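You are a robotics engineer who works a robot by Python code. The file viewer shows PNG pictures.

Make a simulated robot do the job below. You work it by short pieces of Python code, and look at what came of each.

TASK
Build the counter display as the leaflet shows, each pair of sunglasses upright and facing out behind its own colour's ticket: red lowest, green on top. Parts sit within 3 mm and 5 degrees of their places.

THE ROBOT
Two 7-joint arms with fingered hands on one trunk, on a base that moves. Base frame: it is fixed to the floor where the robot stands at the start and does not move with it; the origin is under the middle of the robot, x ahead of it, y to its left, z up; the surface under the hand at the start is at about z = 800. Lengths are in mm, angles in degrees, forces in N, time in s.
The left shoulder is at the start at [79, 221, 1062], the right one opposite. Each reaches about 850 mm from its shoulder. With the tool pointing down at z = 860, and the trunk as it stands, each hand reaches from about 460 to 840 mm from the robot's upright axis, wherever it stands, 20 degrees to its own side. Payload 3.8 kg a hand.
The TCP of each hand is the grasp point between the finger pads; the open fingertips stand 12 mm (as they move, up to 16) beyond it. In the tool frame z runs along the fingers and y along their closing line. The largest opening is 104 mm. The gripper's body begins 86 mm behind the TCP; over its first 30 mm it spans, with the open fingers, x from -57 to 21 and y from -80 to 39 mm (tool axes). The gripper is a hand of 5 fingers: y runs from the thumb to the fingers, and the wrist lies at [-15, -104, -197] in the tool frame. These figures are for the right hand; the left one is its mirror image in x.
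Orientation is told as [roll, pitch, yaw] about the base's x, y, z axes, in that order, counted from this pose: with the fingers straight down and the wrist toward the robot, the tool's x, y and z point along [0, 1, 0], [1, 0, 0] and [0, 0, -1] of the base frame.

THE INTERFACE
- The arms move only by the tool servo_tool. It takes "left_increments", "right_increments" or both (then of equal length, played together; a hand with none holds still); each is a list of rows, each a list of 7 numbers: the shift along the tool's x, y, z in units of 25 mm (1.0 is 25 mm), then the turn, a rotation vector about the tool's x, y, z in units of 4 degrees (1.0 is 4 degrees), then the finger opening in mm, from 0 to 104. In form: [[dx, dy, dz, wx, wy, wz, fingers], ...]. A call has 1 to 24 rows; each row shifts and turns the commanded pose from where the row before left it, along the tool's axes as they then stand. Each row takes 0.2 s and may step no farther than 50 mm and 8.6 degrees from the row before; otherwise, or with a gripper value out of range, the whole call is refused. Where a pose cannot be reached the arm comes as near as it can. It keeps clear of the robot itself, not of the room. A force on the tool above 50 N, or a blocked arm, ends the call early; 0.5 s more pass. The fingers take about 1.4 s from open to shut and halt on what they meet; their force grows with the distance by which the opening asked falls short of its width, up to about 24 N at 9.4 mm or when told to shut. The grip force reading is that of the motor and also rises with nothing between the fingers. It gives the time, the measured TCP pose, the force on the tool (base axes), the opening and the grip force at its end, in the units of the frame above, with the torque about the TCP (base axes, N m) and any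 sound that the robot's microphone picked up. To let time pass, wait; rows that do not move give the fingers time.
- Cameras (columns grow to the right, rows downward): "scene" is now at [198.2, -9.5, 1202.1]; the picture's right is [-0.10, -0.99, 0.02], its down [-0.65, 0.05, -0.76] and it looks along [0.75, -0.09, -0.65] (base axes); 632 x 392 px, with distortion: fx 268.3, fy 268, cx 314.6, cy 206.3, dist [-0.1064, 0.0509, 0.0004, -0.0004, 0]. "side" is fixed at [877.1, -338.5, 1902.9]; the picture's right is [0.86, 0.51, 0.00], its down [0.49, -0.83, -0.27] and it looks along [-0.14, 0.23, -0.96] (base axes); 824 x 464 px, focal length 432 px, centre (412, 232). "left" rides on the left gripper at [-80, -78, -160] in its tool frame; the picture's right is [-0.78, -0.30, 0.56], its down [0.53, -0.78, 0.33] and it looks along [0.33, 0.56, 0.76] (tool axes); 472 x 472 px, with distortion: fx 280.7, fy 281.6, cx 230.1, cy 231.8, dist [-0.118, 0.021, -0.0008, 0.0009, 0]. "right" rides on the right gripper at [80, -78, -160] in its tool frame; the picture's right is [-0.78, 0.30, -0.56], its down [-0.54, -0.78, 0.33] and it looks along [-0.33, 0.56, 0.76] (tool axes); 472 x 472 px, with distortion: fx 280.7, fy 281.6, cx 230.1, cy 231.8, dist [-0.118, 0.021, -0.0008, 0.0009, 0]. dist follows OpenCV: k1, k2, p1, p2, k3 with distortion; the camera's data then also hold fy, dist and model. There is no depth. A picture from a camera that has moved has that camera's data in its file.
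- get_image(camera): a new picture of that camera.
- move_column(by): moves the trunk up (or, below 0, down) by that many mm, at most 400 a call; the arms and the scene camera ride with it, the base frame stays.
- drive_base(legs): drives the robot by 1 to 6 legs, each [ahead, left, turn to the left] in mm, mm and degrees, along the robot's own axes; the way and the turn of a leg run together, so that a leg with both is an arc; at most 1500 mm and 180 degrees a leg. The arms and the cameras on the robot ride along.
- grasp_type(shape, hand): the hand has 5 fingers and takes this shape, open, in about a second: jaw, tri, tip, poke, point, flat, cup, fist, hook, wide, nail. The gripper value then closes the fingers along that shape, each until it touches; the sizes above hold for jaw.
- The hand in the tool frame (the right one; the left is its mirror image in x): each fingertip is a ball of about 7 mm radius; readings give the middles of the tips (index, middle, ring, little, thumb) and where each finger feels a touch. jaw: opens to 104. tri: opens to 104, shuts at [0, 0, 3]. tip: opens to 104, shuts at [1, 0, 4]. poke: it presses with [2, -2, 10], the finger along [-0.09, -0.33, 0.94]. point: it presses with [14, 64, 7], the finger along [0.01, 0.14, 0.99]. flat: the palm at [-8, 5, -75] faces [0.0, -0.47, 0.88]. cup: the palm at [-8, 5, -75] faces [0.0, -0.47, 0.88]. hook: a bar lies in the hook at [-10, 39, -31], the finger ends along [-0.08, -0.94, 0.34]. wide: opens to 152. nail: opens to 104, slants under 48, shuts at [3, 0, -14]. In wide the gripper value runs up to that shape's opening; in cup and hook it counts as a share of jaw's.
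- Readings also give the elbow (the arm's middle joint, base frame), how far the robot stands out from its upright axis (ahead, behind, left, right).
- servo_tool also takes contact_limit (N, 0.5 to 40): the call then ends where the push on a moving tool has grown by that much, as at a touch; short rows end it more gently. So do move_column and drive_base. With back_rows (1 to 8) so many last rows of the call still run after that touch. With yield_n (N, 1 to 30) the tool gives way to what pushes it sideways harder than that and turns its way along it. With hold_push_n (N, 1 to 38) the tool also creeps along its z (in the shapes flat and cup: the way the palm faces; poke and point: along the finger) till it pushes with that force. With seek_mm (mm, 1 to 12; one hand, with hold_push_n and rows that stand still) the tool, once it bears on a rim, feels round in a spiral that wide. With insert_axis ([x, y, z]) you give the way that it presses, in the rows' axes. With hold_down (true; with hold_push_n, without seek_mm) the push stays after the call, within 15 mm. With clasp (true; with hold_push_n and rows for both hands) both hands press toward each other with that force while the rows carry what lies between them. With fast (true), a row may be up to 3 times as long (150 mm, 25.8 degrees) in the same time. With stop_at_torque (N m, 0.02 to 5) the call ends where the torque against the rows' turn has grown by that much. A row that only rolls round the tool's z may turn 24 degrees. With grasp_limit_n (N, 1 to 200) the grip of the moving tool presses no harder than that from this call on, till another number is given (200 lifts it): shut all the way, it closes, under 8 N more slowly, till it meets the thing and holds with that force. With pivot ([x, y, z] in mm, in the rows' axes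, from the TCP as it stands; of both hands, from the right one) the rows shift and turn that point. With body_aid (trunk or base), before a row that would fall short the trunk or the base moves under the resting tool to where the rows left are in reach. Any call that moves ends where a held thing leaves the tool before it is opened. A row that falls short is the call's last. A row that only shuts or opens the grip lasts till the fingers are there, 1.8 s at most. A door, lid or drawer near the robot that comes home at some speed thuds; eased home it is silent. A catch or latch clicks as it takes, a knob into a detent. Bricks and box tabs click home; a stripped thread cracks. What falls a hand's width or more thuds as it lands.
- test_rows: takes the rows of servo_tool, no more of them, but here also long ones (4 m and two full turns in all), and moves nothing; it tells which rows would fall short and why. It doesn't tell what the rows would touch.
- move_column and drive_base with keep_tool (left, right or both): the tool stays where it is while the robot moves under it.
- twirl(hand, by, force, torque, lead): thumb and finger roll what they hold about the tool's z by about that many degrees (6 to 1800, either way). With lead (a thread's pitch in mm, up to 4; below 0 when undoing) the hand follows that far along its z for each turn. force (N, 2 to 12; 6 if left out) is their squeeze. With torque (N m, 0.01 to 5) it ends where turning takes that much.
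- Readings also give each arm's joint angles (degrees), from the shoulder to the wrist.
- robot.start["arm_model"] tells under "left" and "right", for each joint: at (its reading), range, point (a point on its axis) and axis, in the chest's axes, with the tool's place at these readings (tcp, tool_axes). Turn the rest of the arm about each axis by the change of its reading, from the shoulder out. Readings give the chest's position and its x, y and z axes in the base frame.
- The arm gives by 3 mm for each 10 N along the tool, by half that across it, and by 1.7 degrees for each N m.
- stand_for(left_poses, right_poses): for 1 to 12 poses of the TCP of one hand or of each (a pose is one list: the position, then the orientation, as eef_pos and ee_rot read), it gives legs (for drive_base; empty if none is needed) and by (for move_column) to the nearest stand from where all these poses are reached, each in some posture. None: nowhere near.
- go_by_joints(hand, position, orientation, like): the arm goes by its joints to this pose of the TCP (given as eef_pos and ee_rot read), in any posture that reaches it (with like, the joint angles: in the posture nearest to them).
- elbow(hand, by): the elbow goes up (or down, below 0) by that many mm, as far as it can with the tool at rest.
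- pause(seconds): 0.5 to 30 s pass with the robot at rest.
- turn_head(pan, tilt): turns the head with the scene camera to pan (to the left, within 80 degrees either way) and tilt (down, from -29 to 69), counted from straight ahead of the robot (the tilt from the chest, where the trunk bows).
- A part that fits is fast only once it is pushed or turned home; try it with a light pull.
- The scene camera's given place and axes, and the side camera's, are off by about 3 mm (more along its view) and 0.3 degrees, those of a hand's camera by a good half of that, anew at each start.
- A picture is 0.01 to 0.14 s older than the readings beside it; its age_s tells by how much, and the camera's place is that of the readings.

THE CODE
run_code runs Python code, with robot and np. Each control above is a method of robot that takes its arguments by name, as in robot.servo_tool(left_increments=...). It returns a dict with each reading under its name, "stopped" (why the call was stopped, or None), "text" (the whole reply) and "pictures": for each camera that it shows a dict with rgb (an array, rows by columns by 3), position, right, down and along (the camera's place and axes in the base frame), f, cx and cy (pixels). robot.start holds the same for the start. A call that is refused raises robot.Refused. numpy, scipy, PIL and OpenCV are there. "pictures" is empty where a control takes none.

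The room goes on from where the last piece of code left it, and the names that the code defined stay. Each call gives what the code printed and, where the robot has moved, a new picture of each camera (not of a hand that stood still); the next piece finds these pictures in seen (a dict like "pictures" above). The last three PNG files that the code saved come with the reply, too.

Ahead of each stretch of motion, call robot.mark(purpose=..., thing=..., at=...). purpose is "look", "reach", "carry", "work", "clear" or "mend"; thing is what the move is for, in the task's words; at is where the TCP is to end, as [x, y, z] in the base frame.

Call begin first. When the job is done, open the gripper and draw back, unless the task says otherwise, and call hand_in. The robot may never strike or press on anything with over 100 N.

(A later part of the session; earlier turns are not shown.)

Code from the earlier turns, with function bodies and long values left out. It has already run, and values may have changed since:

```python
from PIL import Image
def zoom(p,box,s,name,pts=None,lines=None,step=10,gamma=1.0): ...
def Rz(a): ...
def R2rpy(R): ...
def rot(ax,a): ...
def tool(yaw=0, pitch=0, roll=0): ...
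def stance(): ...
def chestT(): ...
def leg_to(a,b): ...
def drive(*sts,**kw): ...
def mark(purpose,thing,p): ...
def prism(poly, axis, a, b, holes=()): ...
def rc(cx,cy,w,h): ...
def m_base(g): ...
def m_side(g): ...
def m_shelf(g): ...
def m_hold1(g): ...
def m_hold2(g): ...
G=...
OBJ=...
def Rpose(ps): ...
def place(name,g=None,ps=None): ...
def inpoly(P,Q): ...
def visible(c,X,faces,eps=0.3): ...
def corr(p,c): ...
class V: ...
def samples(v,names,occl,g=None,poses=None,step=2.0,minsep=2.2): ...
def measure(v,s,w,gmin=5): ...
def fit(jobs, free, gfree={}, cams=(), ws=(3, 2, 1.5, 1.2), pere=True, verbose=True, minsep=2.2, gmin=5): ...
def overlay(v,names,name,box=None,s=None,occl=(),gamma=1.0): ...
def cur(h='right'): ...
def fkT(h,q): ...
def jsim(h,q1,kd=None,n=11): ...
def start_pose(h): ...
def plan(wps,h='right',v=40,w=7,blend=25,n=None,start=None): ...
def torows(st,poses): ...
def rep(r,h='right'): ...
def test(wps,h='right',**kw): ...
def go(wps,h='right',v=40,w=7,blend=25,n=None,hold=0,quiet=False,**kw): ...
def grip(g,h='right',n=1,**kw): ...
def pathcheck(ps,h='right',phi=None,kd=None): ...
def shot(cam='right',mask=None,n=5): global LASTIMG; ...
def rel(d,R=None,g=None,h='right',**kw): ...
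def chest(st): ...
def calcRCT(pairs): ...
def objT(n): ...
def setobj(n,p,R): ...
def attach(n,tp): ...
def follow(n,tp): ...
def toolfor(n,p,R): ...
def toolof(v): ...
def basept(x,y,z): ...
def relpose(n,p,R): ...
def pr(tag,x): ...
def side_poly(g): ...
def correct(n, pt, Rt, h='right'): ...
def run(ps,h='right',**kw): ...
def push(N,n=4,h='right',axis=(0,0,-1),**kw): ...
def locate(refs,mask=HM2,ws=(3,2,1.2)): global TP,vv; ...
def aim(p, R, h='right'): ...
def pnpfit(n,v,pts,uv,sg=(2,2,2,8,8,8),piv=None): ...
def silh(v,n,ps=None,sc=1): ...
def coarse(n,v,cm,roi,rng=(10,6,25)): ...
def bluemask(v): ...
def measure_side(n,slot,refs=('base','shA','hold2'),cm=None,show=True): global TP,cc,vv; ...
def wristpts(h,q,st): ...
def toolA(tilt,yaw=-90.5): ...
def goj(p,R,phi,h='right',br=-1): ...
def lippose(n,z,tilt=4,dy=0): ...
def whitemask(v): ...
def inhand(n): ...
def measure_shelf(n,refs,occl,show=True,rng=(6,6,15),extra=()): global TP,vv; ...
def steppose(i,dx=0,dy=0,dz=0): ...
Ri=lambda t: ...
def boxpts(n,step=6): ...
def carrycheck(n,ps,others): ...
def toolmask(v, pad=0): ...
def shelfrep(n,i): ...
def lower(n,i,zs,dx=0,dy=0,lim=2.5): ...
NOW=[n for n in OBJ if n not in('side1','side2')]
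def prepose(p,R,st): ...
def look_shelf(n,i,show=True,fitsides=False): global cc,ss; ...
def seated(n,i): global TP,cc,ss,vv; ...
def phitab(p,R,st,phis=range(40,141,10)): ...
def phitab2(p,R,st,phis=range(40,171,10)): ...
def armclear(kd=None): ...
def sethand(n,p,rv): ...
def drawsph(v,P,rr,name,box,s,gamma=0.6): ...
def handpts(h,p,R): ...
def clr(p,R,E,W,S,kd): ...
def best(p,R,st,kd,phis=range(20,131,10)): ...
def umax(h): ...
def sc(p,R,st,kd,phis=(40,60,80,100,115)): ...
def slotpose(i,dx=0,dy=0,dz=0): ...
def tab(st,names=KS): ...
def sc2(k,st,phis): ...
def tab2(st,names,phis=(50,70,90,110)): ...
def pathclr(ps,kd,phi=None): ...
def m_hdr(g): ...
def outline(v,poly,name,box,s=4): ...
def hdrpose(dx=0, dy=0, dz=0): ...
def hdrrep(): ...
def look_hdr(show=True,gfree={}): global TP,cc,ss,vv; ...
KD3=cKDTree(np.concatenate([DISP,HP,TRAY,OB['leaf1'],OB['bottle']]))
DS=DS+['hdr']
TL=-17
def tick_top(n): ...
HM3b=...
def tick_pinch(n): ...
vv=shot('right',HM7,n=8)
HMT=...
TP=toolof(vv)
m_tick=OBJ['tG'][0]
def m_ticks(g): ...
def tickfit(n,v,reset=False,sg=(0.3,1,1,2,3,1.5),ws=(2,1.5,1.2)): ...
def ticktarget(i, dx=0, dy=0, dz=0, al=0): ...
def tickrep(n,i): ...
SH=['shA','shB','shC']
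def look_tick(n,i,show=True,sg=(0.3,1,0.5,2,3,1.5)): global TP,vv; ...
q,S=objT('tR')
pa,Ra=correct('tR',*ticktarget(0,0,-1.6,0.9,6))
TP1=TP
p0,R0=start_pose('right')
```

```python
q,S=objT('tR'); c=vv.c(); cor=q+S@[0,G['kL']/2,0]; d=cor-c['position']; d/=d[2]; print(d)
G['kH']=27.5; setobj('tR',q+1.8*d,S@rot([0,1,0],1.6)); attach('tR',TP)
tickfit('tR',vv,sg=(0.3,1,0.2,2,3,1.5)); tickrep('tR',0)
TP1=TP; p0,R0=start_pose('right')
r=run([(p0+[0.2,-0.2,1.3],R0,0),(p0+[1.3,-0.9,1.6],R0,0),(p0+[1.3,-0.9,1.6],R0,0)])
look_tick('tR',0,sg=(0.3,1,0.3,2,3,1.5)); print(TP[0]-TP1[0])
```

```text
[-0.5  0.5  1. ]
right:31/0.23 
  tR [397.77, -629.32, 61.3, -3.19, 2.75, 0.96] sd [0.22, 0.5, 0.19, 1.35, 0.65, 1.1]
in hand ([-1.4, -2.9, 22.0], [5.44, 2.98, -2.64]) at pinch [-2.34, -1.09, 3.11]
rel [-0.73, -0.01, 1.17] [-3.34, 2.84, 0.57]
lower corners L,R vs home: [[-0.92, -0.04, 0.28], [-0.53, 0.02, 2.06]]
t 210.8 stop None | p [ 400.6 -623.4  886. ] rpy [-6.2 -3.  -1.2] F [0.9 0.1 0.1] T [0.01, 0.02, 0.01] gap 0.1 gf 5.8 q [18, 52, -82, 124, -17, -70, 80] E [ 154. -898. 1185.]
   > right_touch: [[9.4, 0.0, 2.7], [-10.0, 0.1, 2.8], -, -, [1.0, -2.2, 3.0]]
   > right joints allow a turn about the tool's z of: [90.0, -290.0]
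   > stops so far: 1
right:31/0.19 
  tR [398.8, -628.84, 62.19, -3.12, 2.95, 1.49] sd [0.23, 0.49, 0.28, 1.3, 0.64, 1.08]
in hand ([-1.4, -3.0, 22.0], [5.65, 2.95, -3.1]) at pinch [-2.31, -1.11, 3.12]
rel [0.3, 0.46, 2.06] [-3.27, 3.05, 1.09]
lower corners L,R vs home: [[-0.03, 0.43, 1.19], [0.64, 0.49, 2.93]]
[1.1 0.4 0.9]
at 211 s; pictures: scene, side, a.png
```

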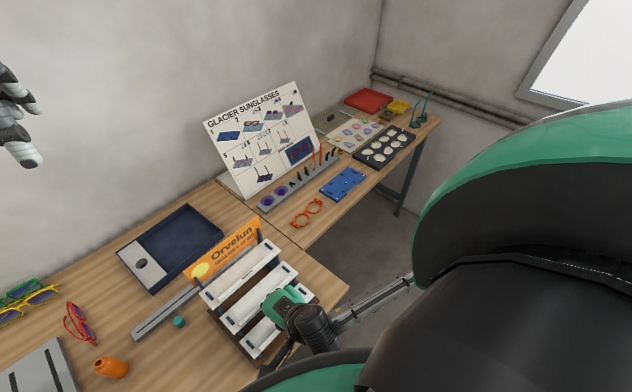

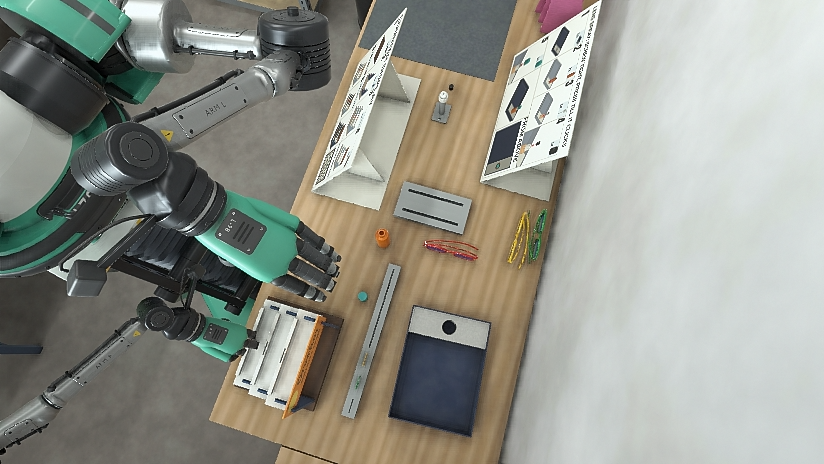

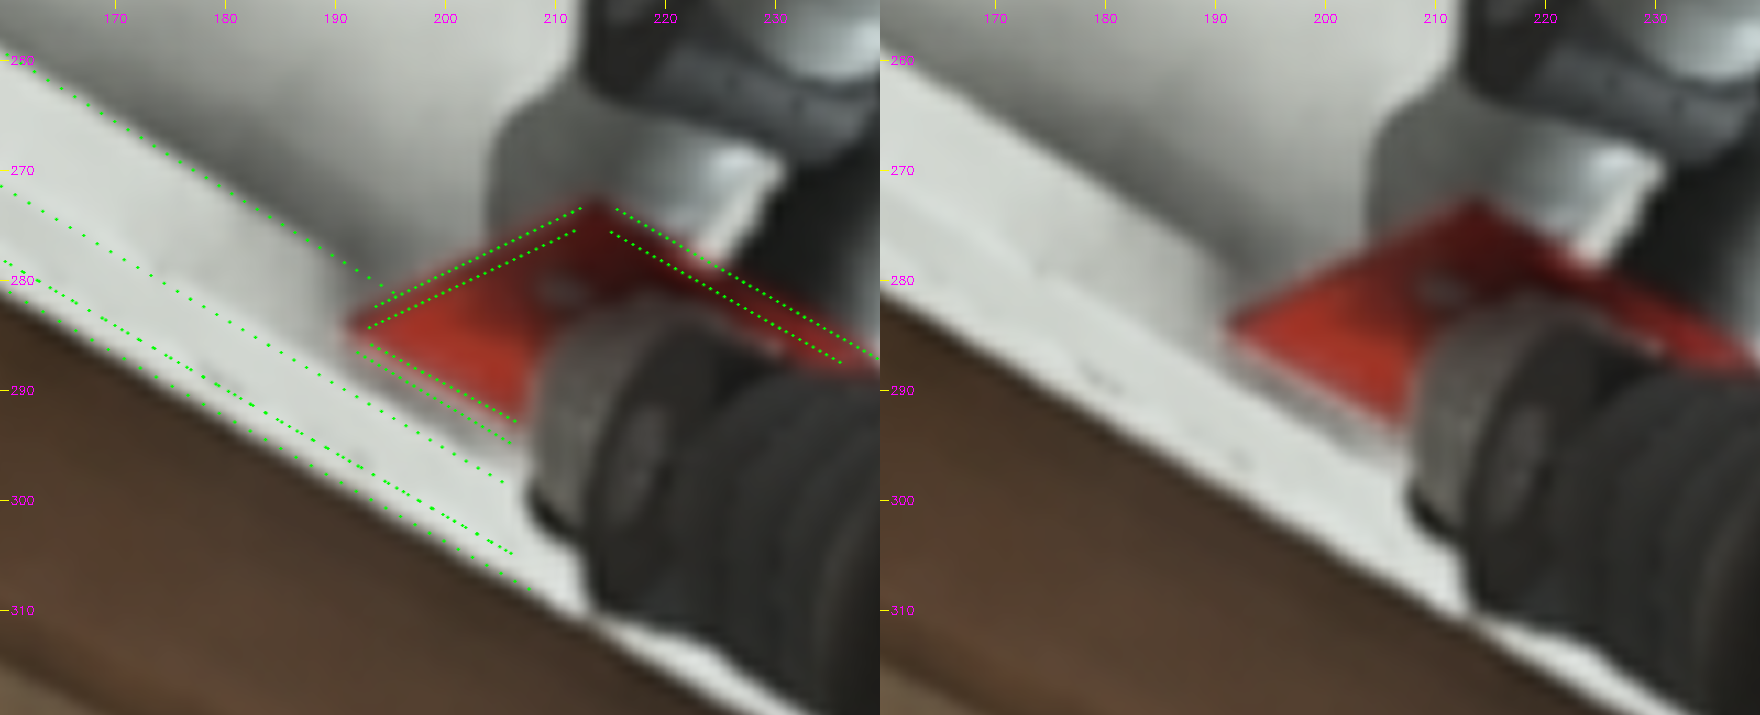

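```python
TP1=TP; p0,R0=start_pose('right'); R1=Rz(-0.8)@R0
r=run([(p0+[0.7,-0.6,0],R1,0),(p0+[0.8,-0.7,-0.8],R1,0),(p0+[0.8,-0.6,-2],R1,0),(p0+[0.7,-0.4,-3.2],R1,0),(p0+[0.6,-0.2,-4.6],R1,0)],contact_limit=2.2)
look_tick('tR',0,sg=(0.3,1,0.3,2,3,1.5)); print(TP[0]-TP1[0])
```

```text
t 212.3 stop stopped in row 5 (right hand): the force on the tool changed by as much as was asked; the commanded pose now lies on the row's line, as far along as the tool got | p [ 402.7 -624.4  884.8] rpy [-6.1 -2.9 -2. ] F [ 0.1 -0.9 -0.3] T [-0.02, 0.0, 0.0] gap 0.1 gf 6.0 q [18, 51, -81, 124, -17, -71, 80] E [ 155. -896. 1188.]
   > right_touch: [[9.8, 0.1, 3.4], [-8.7, 0.1, 2.6], -, -, [1.0, -2.3, 2.4]]
   > right joints allow a turn about the tool's z of: [90.0, -290.0]
   > stops so far: 1
right:31/0.20 
  tR [399.5, -629.28, 61.27, -3.26, 3.55, 1.31] sd [0.22, 0.5, 0.28, 1.29, 0.65, 1.07]
in hand ([-1.3, -3.1, 22.1], [6.15, 2.88, -3.79]) at pinch [-2.22, -1.06, 3.13]
rel [1.01, 0.02, 1.14] [-3.41, 3.65, 0.91]
lower corners L,R vs home: [[0.71, -0.01, 0.23], [1.31, 0.05, 2.05]]
[ 0.9 -0.5 -0.9]
at 212 s; pictures: scene, side, a.png
```

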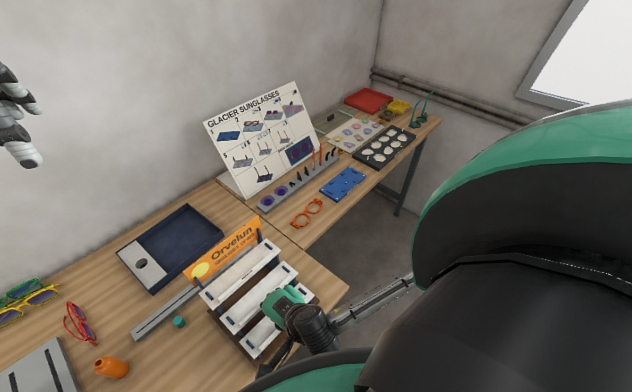

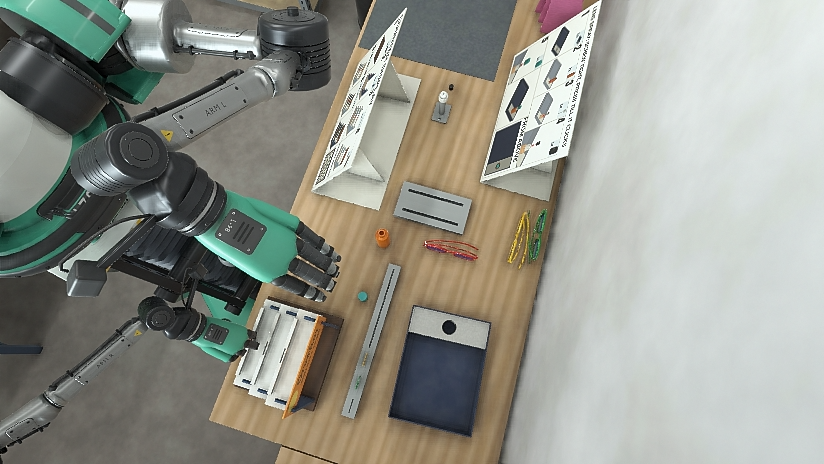

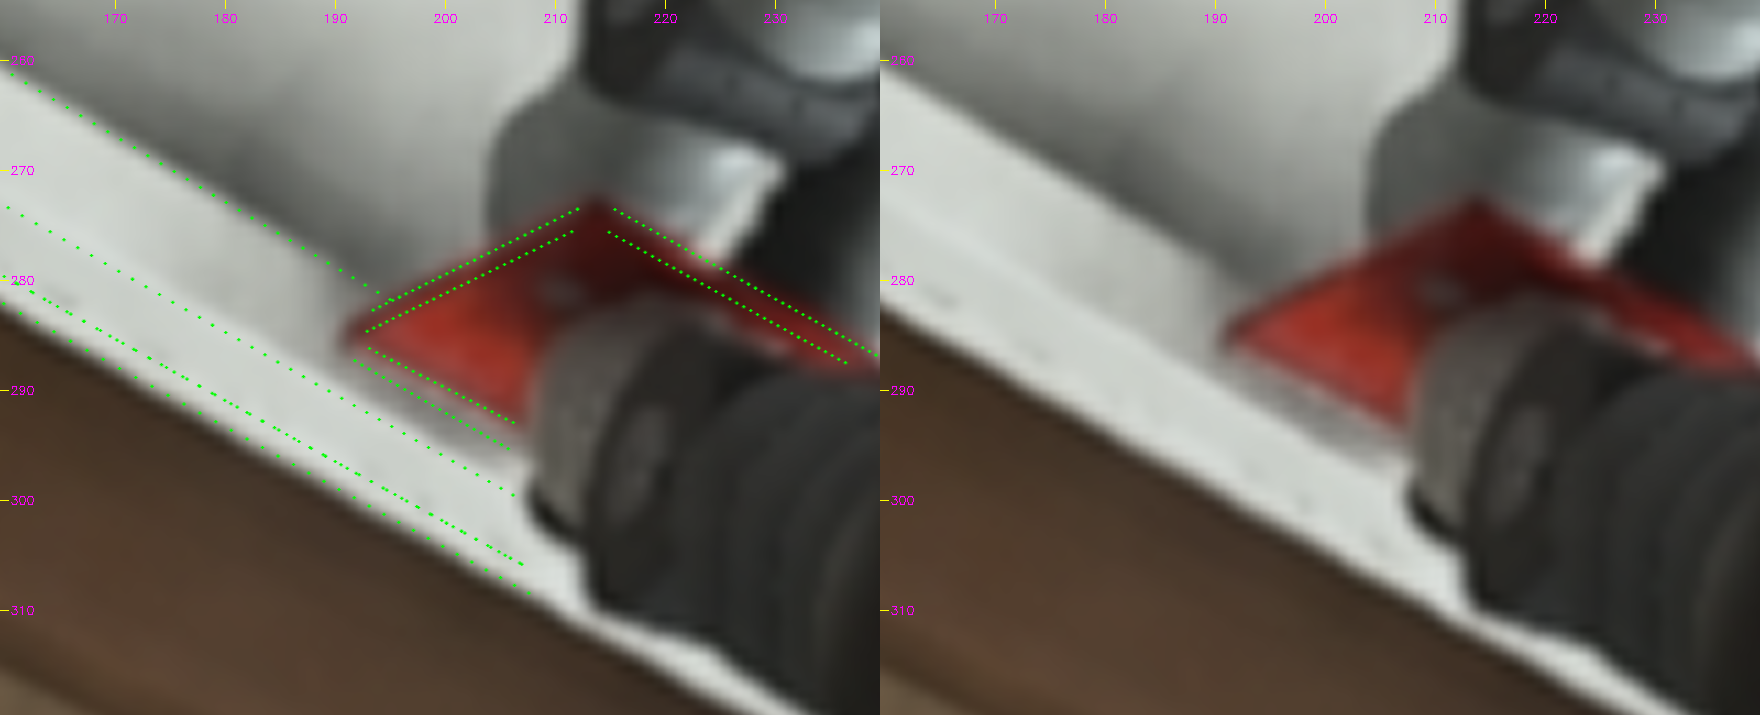

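```python
TP1=TP; R=cur()[1]; p0,R0=start_pose('right')
ps=[(p0+[dx,dy,0],R0,0) for dx,dy in [(0,-0.7),(-0.15,-1.4),(-0.3,-2),(-0.3,-2),(-0.3,-2)]]
r=run(ps,hold_push_n=1.5,insert_axis=[float(a) for a in R.T@np.array([0,0,-1.])])
look_tick('tR',0,sg=(0.3,1,0.3,2,3,1.5)); print(TP[0]-TP1[0])
```

```text
t 213.6 stop None | p [ 402.  -625.9  882.5] rpy [-6.2 -3.  -2. ] F [0.3 0.4 0.6] T [-0.01, 0.01, 0.0] gap 0.1 gf 6.0 q [17, 51, -81, 123, -17, -70, 80] E [ 155. -896. 1188.]
   > right_mean force: [-0.01, 0.26, 0.33]
   > right_touch: [[8.6, 0.7, 2.8], [-8.8, -0.9, 3.8], -, -, [-0.5, -2.2, 3.0]]
   > right joints allow a turn about the tool's z of: [90.0, -280.0]
   > stops so far: 1
right:31/0.19 
  tR [399.18, -630.41, 58.65, -3.14, 3.83, 1.48] sd [0.23, 0.49, 0.28, 1.28, 0.66, 1.08]
in hand ([-1.3, -3.1, 22.1], [6.43, 3.03, -4.01]) at pinch [-2.26, -0.97, 3.15]
rel [0.67, -1.12, -1.47] [-3.28, 3.93, 1.08]
lower corners L,R vs home: [[0.33, -1.15, -2.35], [1.02, -1.09, -0.6]]
[-0.3 -1.1 -2.6]
at 214 s; pictures: scene, side, a.png
```

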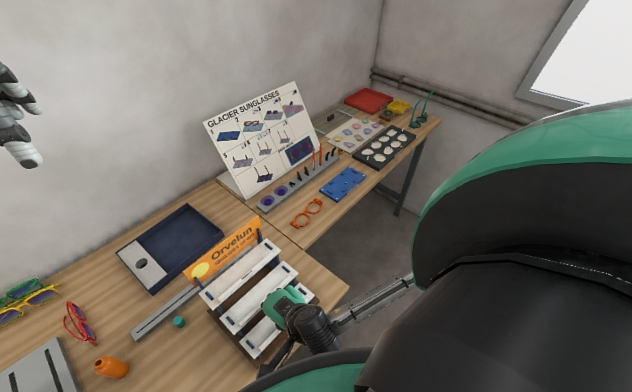

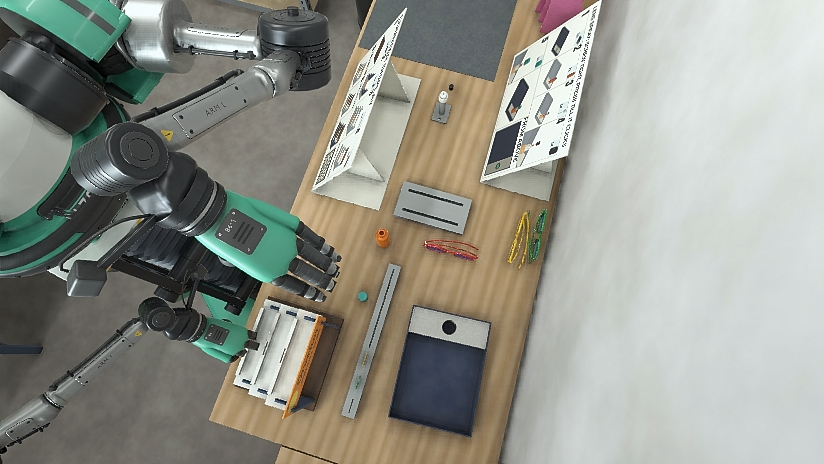

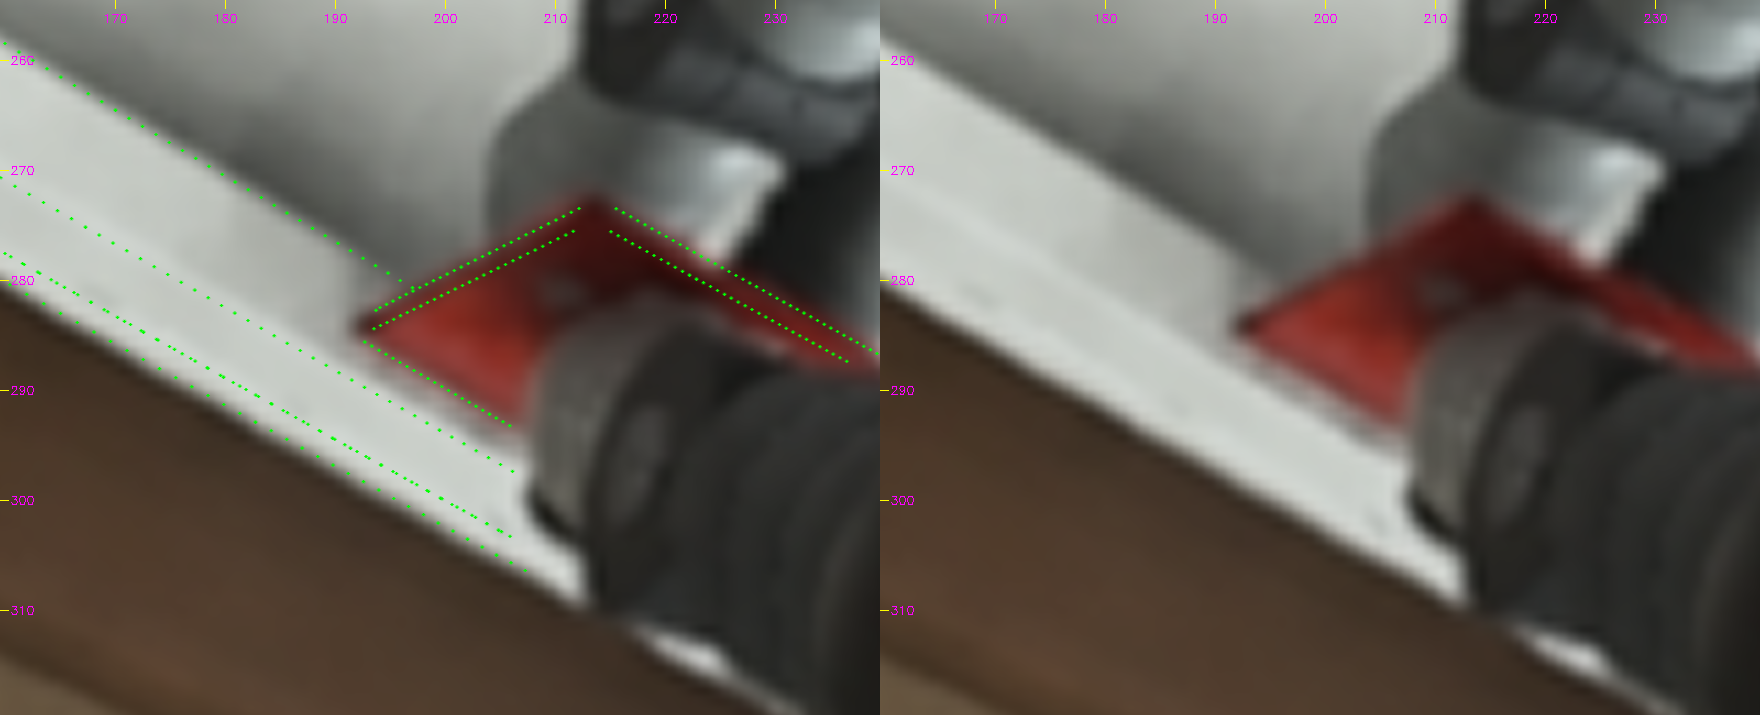

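```python
TP1=TP; R=cur()[1]; p0,R0=start_pose('right'); ps=[]
for k in range(9):
    a=min(1,(k+1)/5); ps.append((p0+a*np.array([-1.3,-0.2,0]),rot([0,1,0],-3*a)@rot([1,0,0],3*a)@R0,0))
r=run(ps,hold_push_n=2.2,insert_axis=[float(a) for a in R.T@np.array([0,0,-1.])])
look_tick('tR',0,sg=(0.3,1,0.3,2,3,1.5)); print(TP[0]-TP1[0],TP[0])
```

```text
t 215.6 stop None | p [ 400.1 -627.1  881.9] rpy [-3.3 -6.1 -2.2] F [-0.3  0.7  1.3] T [-0.05, 0.0, 0.0] gap 0.1 gf 6.0 q [16, 54, -81, 123, -22, -66, 85] E [ 147. -901. 1190.]
   > right_mean force: [-0.1, 0.12, 2.26]
   > right_touch: [[9.1, -0.2, 2.3], [-9.7, 1.5, 3.5], -, -, [1.0, -1.7, 2.7]]
   > right joints allow a turn about the tool's z of: [100.0, -80.0]
   > stops so far: 1
right:32/0.37 
  tR [399.47, -629.16, 57.35, -1.29, 1.0, 2.07] sd [0.25, 0.54, 0.29, 1.41, 0.74, 1.12]
in hand ([-1.7, -3.0, 22.0], [6.92, 2.18, -4.52]) at pinch [-2.31, -0.66, 3.15]
rel [0.97, 0.13, -2.78] [-1.44, 1.1, 1.67]
lower corners L,R vs home: [[0.51, 0.12, -3.16], [1.42, 0.14, -2.39]]
[-1.1  0.5 -1.1] [ 400.2 -626.2  881.3]
at 216 s; pictures: scene, right, side, a.png
```

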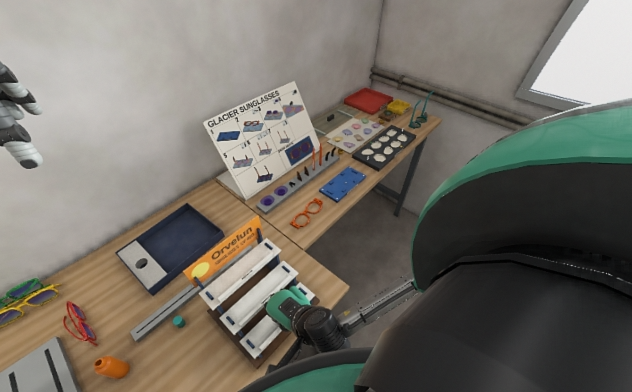

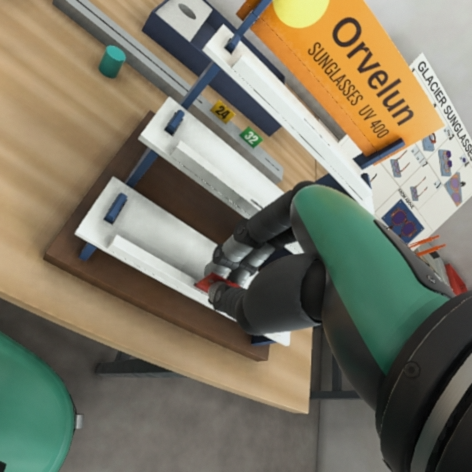

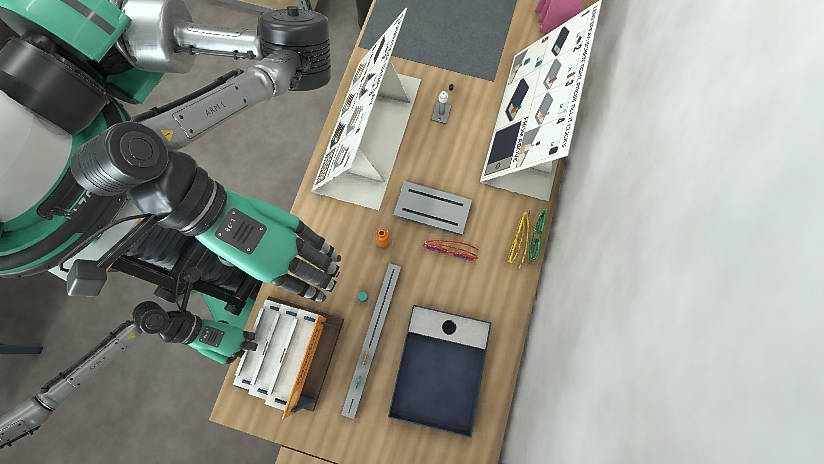

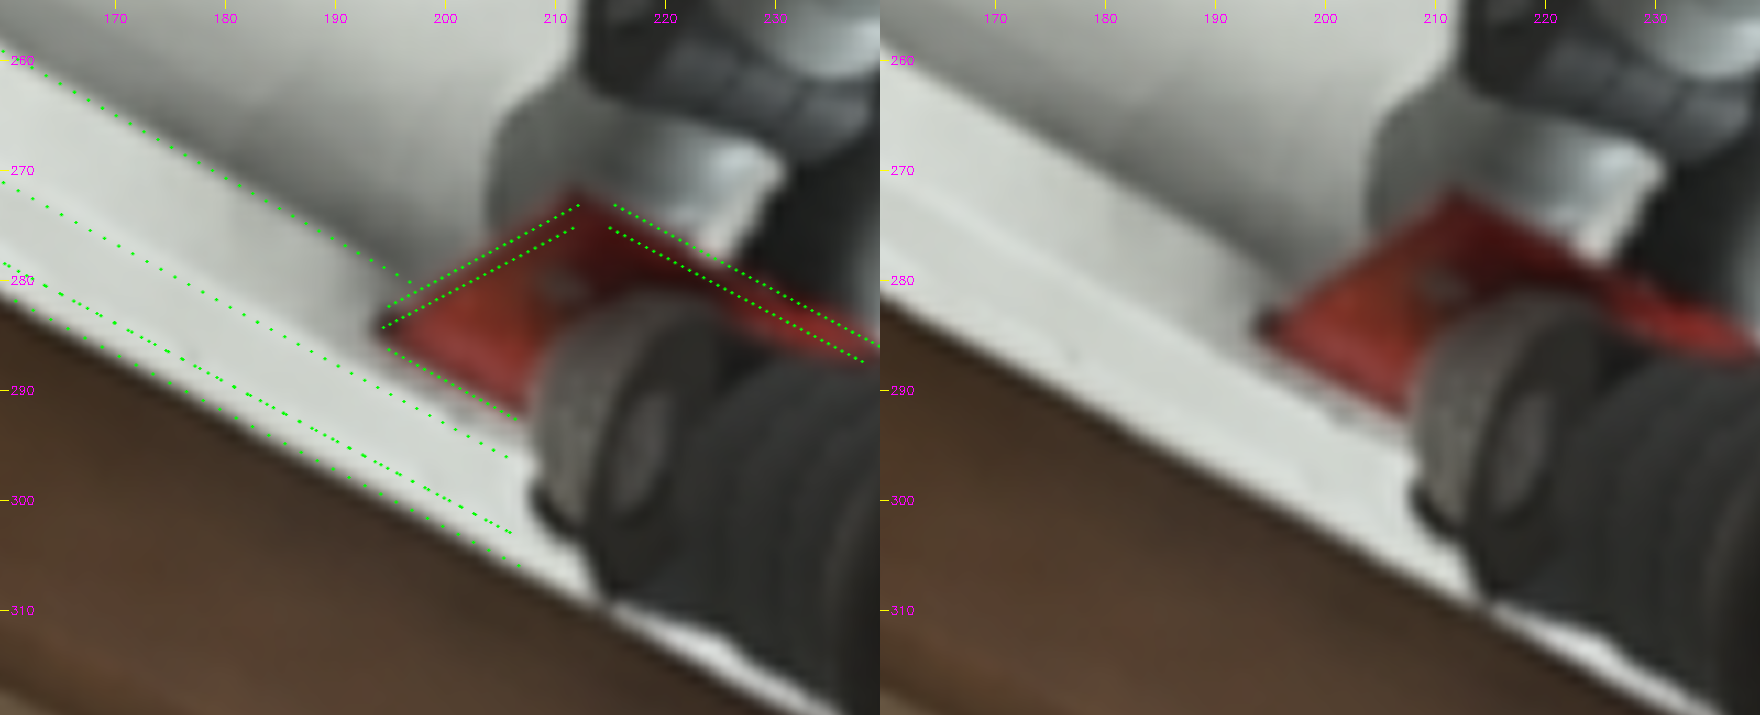

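```python
def m_ticks2(g):
    s,f=m_tick(g); t=g['kt']/2; a=g['kL']/2; H=g['kH']; A=lambda *x:np.array(x,float)
    return [(A(t,a,7),A(t,a,H)),(A(t,a,H),A(t,-a,H))],f
def tickfit2(n,v,i,sg=(0.3,1,1,4,3,1.0),ws=(2.5,2,1.5,1.2)):
    tp=toolof(v); OBJ[n][0]=m_ticks2
    fit([(v,[n],[n,SH[i]])],{n:list(sg)},ws=ws,pere=False,minsep=0,gmin=4); attach(n,tp); OBJ[n][0]=m_tick; tickrep(n,i)
    overlay(v,[n,SH[i]],'a.png',box=(180,260,250,310),s=12,occl=NOW); a=Image.open('a.png').copy(); zoom(v.p,(180,260,250,310),12,'a.png',gamma=0.7); b=Image.open('a.png').copy()
    im=Image.new('RGB',(a.width*2,a.height)); im.paste(a,(0,0)); im.paste(b,(a.width,0)); im.save('a.png')
b,B=slotpose(0); setobj('tR',b+B@[0.3,-1.8,-2.3],B@rot([1,0,0],-7)@rot([0,1,0],1))
tickfit2('tR',vv,0); print(inhand('tR'))
```

```text
right:22/0.19 
  tR [398.86, -630.72, 57.9, -6.52, 1.63, 0.19] sd [0.29, 0.66, 0.89, 1.74, 1.35, 0.87]
rel [0.34, -1.43, -2.22] [-6.68, 1.72, -0.2]
lower corners L,R vs home: [[0.34, -1.54, -4.0], [0.34, -1.33, -0.44]]
([-3.3, -3.5, 21.5], [7.49, -3.14, -3.02])
at 216 s; pictures: a.png
```

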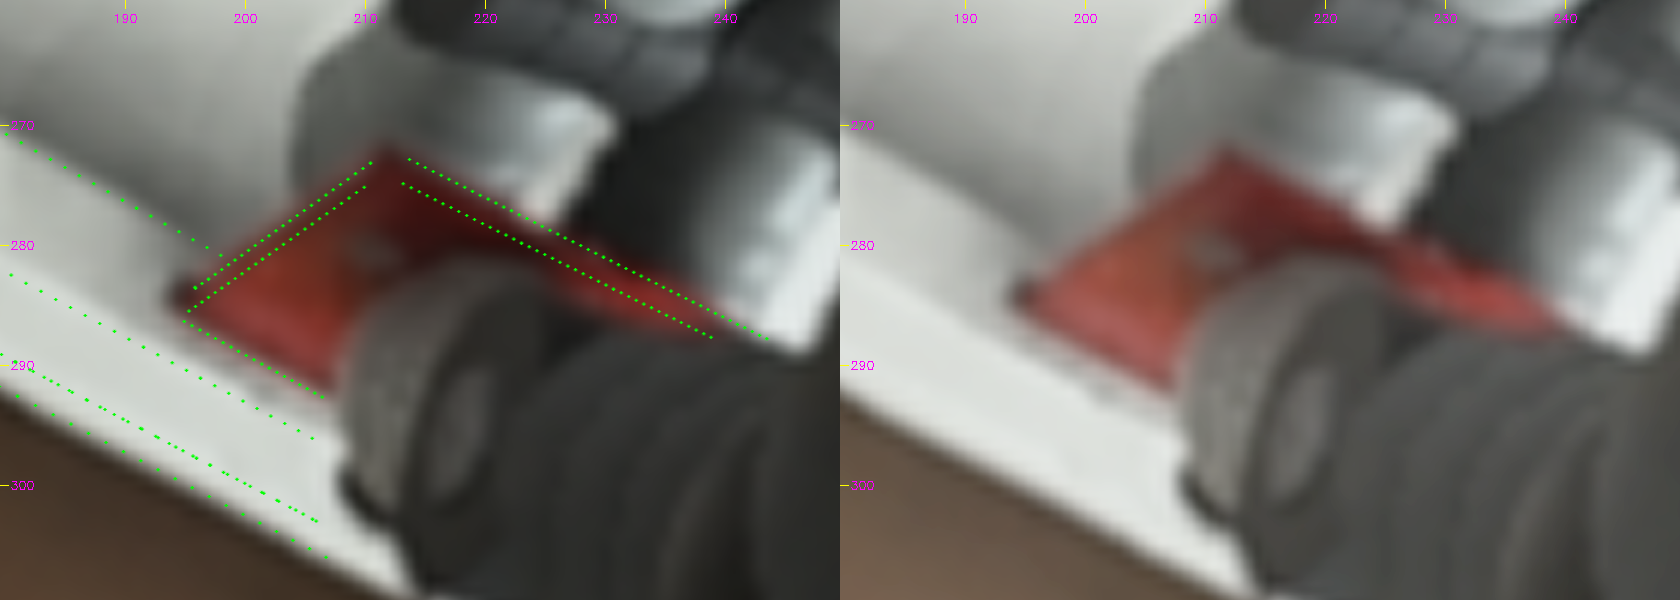

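```python
TP1=TP; R=cur()[1]; p0,R0=start_pose('right')
ps=[(p0+[dx,dy,0.3],R0,0) for dx,dy in [(0,0.7),(-0.1,1.4),(-0.2,2),(-0.2,2.2),(-0.2,2.2),(-0.2,2.0)]]
r=run(ps,hold_push_n=1.2,insert_axis=[float(a) for a in R.T@np.array([0,0,-1.])])
def look_tick2(n,i):
    global vv,TP
    vv=shot('right',HMT,n=8); follow(n,toolof(vv))
    fit([(vv,DS,NOW)],{},ws=(3,2,1.2),verbose=False); follow(n,toolof(vv))
    fit([(vv,[SH[i]],NOW)],{},ws=(1.5,1.2),verbose=False); TP=toolof(vv); follow(n,TP); tickfit2(n,vv,i); print(inhand(n))
look_tick2('tR',0); print(TP[0]-TP1[0],TP[0])
```

```text
t 217.1 stop None | p [ 399.1 -624.6  880.1] rpy [-3.3 -6.2 -2.2] F [-0.1 -0.9 -0.5] T [-0.02, -0.01, 0.01] gap 0.1 gf 6.1 q [15, 53, -81, 123, -22, -66, 85] E [ 148. -900. 1186.]
   > right_touch: [[9.3, -0.1, 3.0], [-9.4, 0.4, 3.1], -, -, [-0.2, -0.3, 2.8]]
   > right joints allow a turn about the tool's z of: [100.0, -80.0]
   > stops so far: 1
right:22/0.14 
  tR [398.51, -629.96, 56.75, -6.41, 0.9, 0.37] sd [0.29, 0.66, 0.9, 1.83, 1.34, 0.87]
rel [-0.0, -0.67, -3.38] [-6.56, 0.99, -0.03]
lower corners L,R vs home: [[-0.03, -0.77, -5.12], [0.02, -0.57, -1.63]]
([-3.2, -3.5, 21.6], [6.78, -3.01, -3.04])
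[-0.4  0.6 -1.1] [ 399.9 -625.6  880.2]
at 217 s; pictures: scene, side, a.png
```

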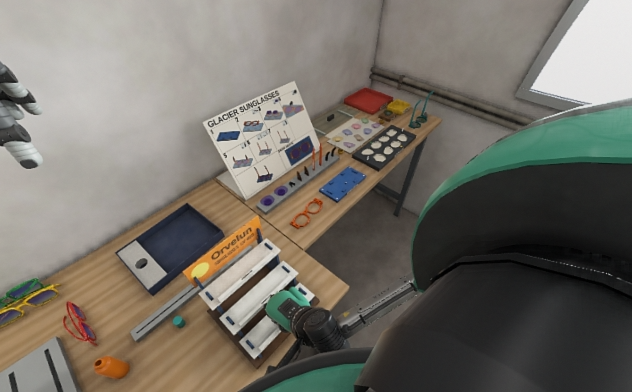

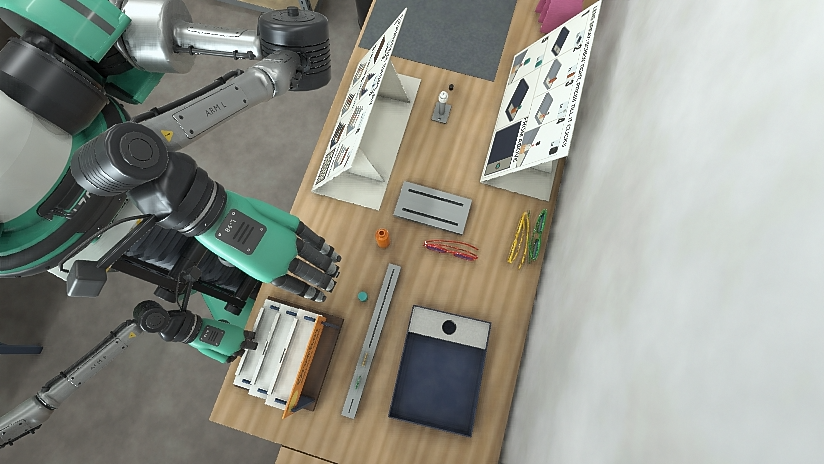

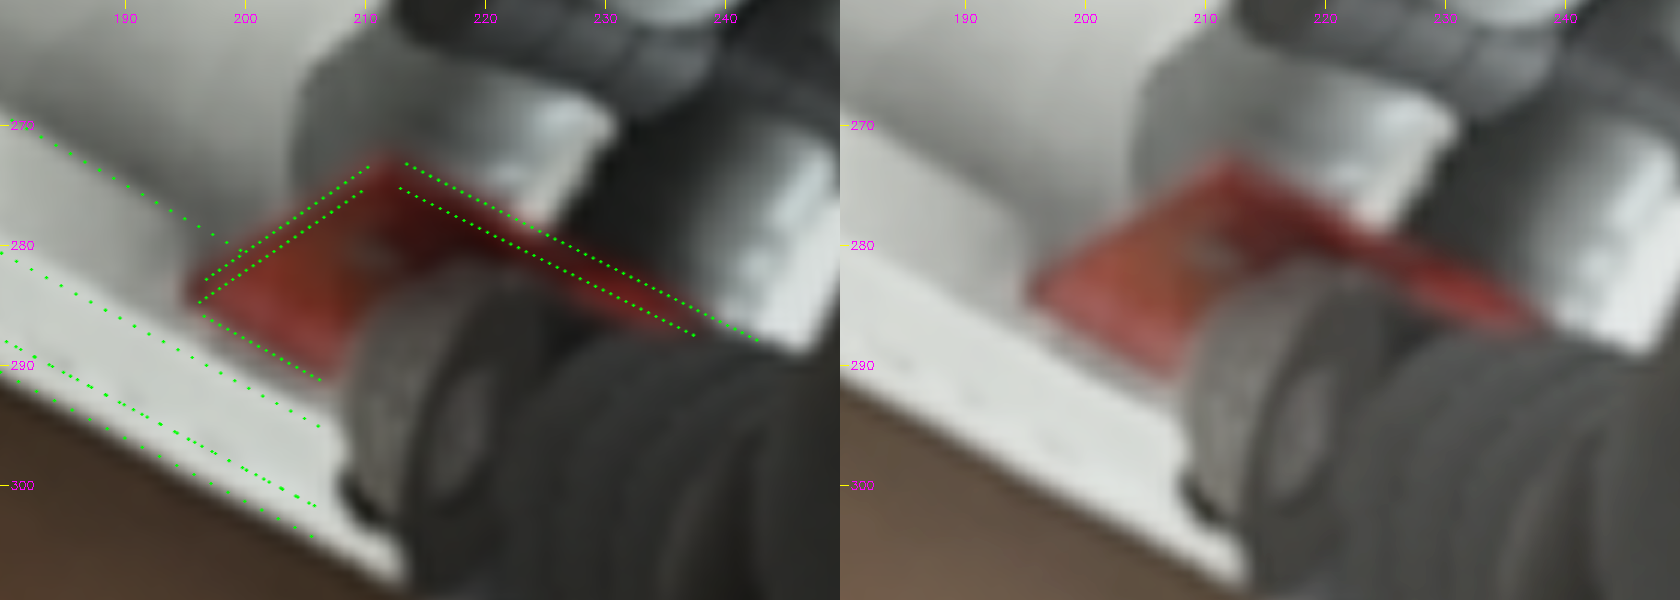

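```python
TP1=TP; R=cur()[1]; p0,R0=start_pose('right'); ps=[]
for k in range(10):
    a=min(1,(k+1)/4); ps.append((p0+a*np.array([-0.2,-1.7,0]),Rz(1.5*a)@rot([1,0,0],6*a)@R0,0))
r=run(ps,hold_push_n=3,insert_axis=[float(a) for a in R.T@np.array([0,0,-1.])])
look_tick2('tR',0); print(TP[0]-TP1[0],TP[0])
```

```text
t 219.3 stop None | p [ 399.5 -625.5  876.5] rpy [ 3.  -5.7 -1.3] F [-0.6 -1.   3.2] T [-0.01, -0.01, -0.01] gap 0.1 gf 6.3 q [15, 57, -80, 122, -22, -57, 89] E [ 140. -913. 1201.]
   > right_mean force: [0.2, -0.55, 2.12]
   > right_touch: [[9.2, 0.1, 2.8], [-8.6, 0.6, 2.9], -, -, [-0.1, -1.6, 3.0]]
   > right joints allow a turn about the tool's z of: [110.0, -80.0]
   > stops so far: 1
right:22/0.16 
  tR [398.86, -629.33, 51.49, 0.53, 1.62, 1.82] sd [0.29, 0.65, 0.9, 1.71, 1.32, 0.87]
rel [0.34, -0.06, -8.64] [0.39, 1.72, 1.43]
lower corners L,R vs home: [[-0.03, -0.07, -8.53], [0.72, -0.06, -8.74]]
([-3.0, -3.5, 21.5], [7.41, -2.24, -2.9])
[ 0.3 -1.8 -5. ] [ 400.2 -627.4  875.2]
at 219 s; pictures: scene, right, side, a.png
```

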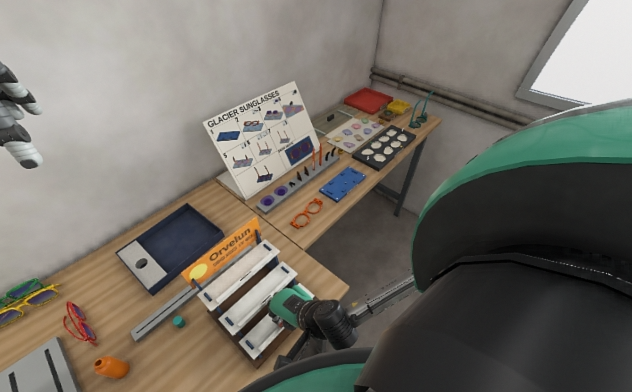

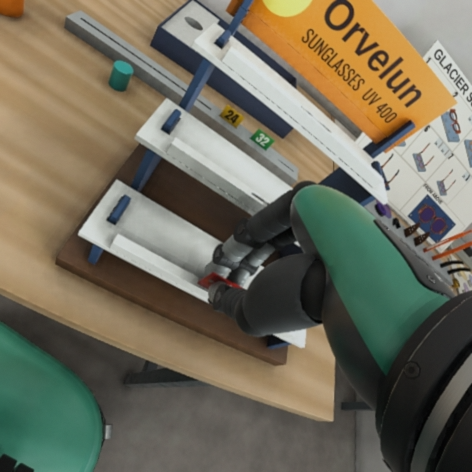

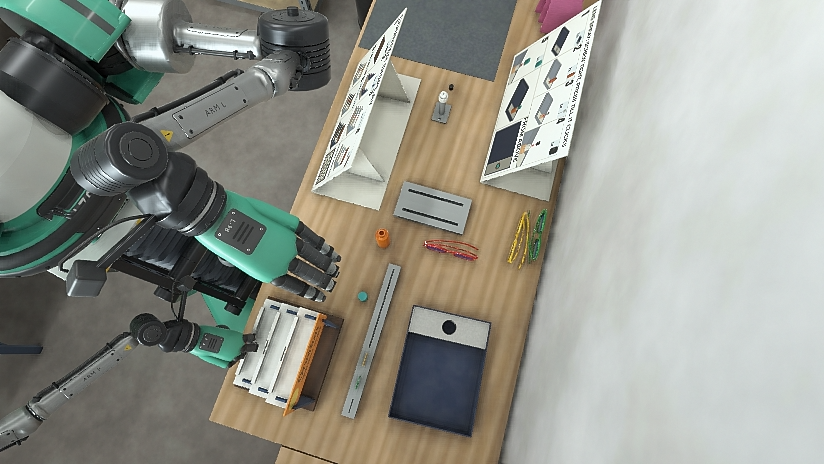

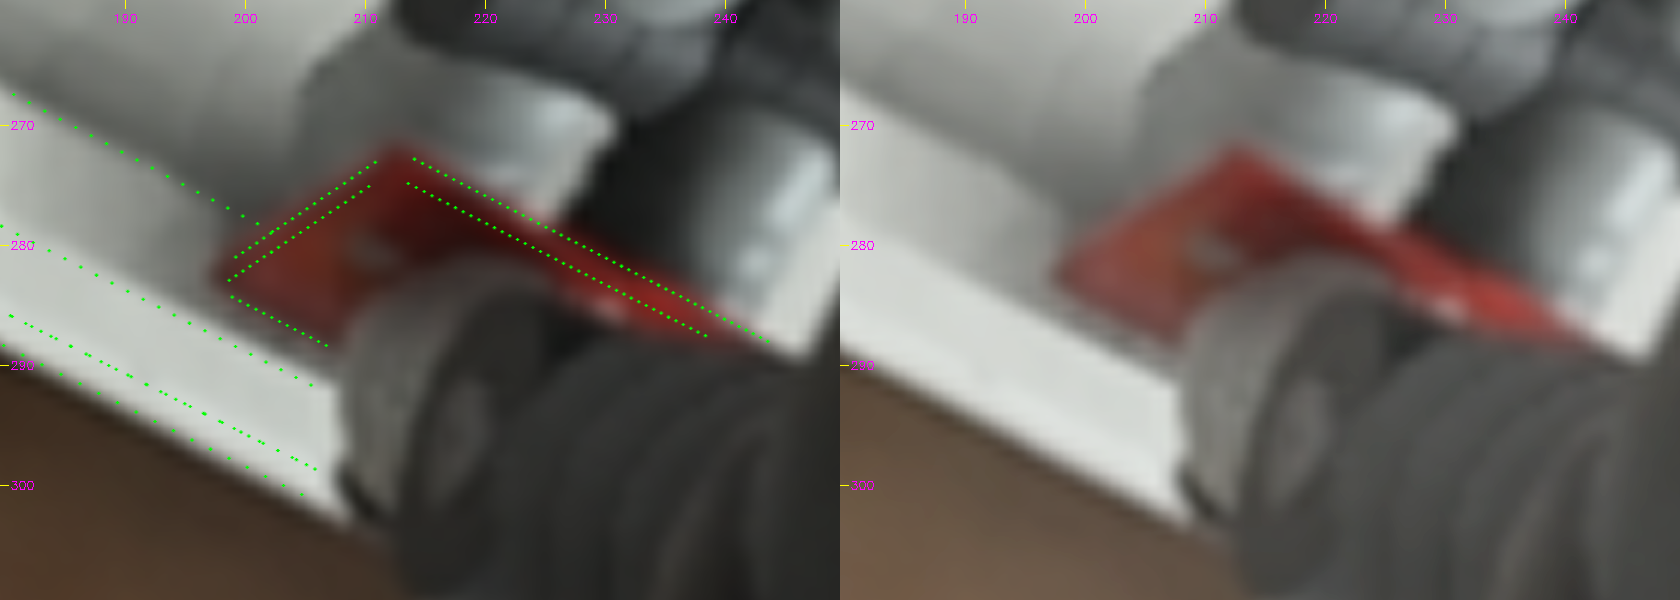

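```python
mark('clear','red ticket',cur()[0]+[0,0,40])
r=grip(14)
vv=shot('right',HM3b,n=8); fit([(vv,DS,NOW)],{},ws=(3,2,1.2),verbose=False); fit([(vv,['shA'],NOW)],{},ws=(1.5,1.2),verbose=False); TP=toolof(vv)
b,B=slotpose(0); setobj('tR',b+B@[0,0,-8.7],B); tickfit2('tR',vv,0,sg=(0.3,.5,1,2,3,1.0))
p0,R0=start_pose('right'); tp=tick_top('tY'); Rt=tool(0.1,TL)
wp=[(p0+[0,0,45],R0,14),(np.array([455,-625,990.]),tool(0,0),14),(np.array([545,-612,1075.]),tool(0,-3),14),(np.array([660,-598,1065.]),tool(0,-11),14),(tp+[14,0,120],Rt,14),(tp+[2,0,20],Rt,14)]
ps=test(wp,v=42,blend=40); pathclr(ps,KD3); print([int(KD3.query(p)[0]) for p,_,_ in ps]); print(ps[0][0],ps[1][0])
```

```text
t 220.8 stop None | p [ 399.3 -625.4  875. ] rpy [ 3.1 -5.6 -1.3] F [0.  0.2 1. ] T [-0.01, 0.0, -0.03] gap 15.1 gf 0.1 q [15, 57, -80, 122, -22, -57, 90] E [ 140. -913. 1201.]
   > right_mean force: [0.22, -0.29, 1.01]
   > right joints allow a turn about the tool's z of: [110.0, -80.0]
   > stops so far: 1
   tips [[9.5, 13.8, 4.3], [-8.6, 13.6, 3.5], [-25.4, -7.5, -57.1], [-36.7, -8.2, -62.8], [0.4, -15.1, 3.1]]
right:10/0.06 
  tR [398.54, -629.38, 51.78, 0.88, 1.55, 0.36] sd [0.29, 0.41, 0.9, 1.27, 1.36, 0.98]
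rel [0.02, -0.11, -8.35] [0.72, 1.64, -0.04]
lower corners L,R vs home: [[0.04, -0.11, -8.16], [0.01, -0.11, -8.54]]
16 rows: every row is in reach
hand,arm,margin [(23, 226, 18), (45, 245, 12), (51, 254, 10), (61, 252, 9), (46, 245, 11), (46, 243, 15), (58, 241, 21), (64, 227, 31), (81, 215, 32), (79, 199, 35), (60, 169, 39), (52, 136, 40), (58, 102, 37), (45, 66, 34), (32, 42, 32), (23, 31, 31)]
[31, 46, 53, 59, 65, 57, 43, 41, 63, 86, 96, 105, 108, 87, 76, 73]
[ 399.9 -625.4  893.4] [ 407.5 -625.4  925.9]
at 221 s; pictures: scene, right, side, a.png
```

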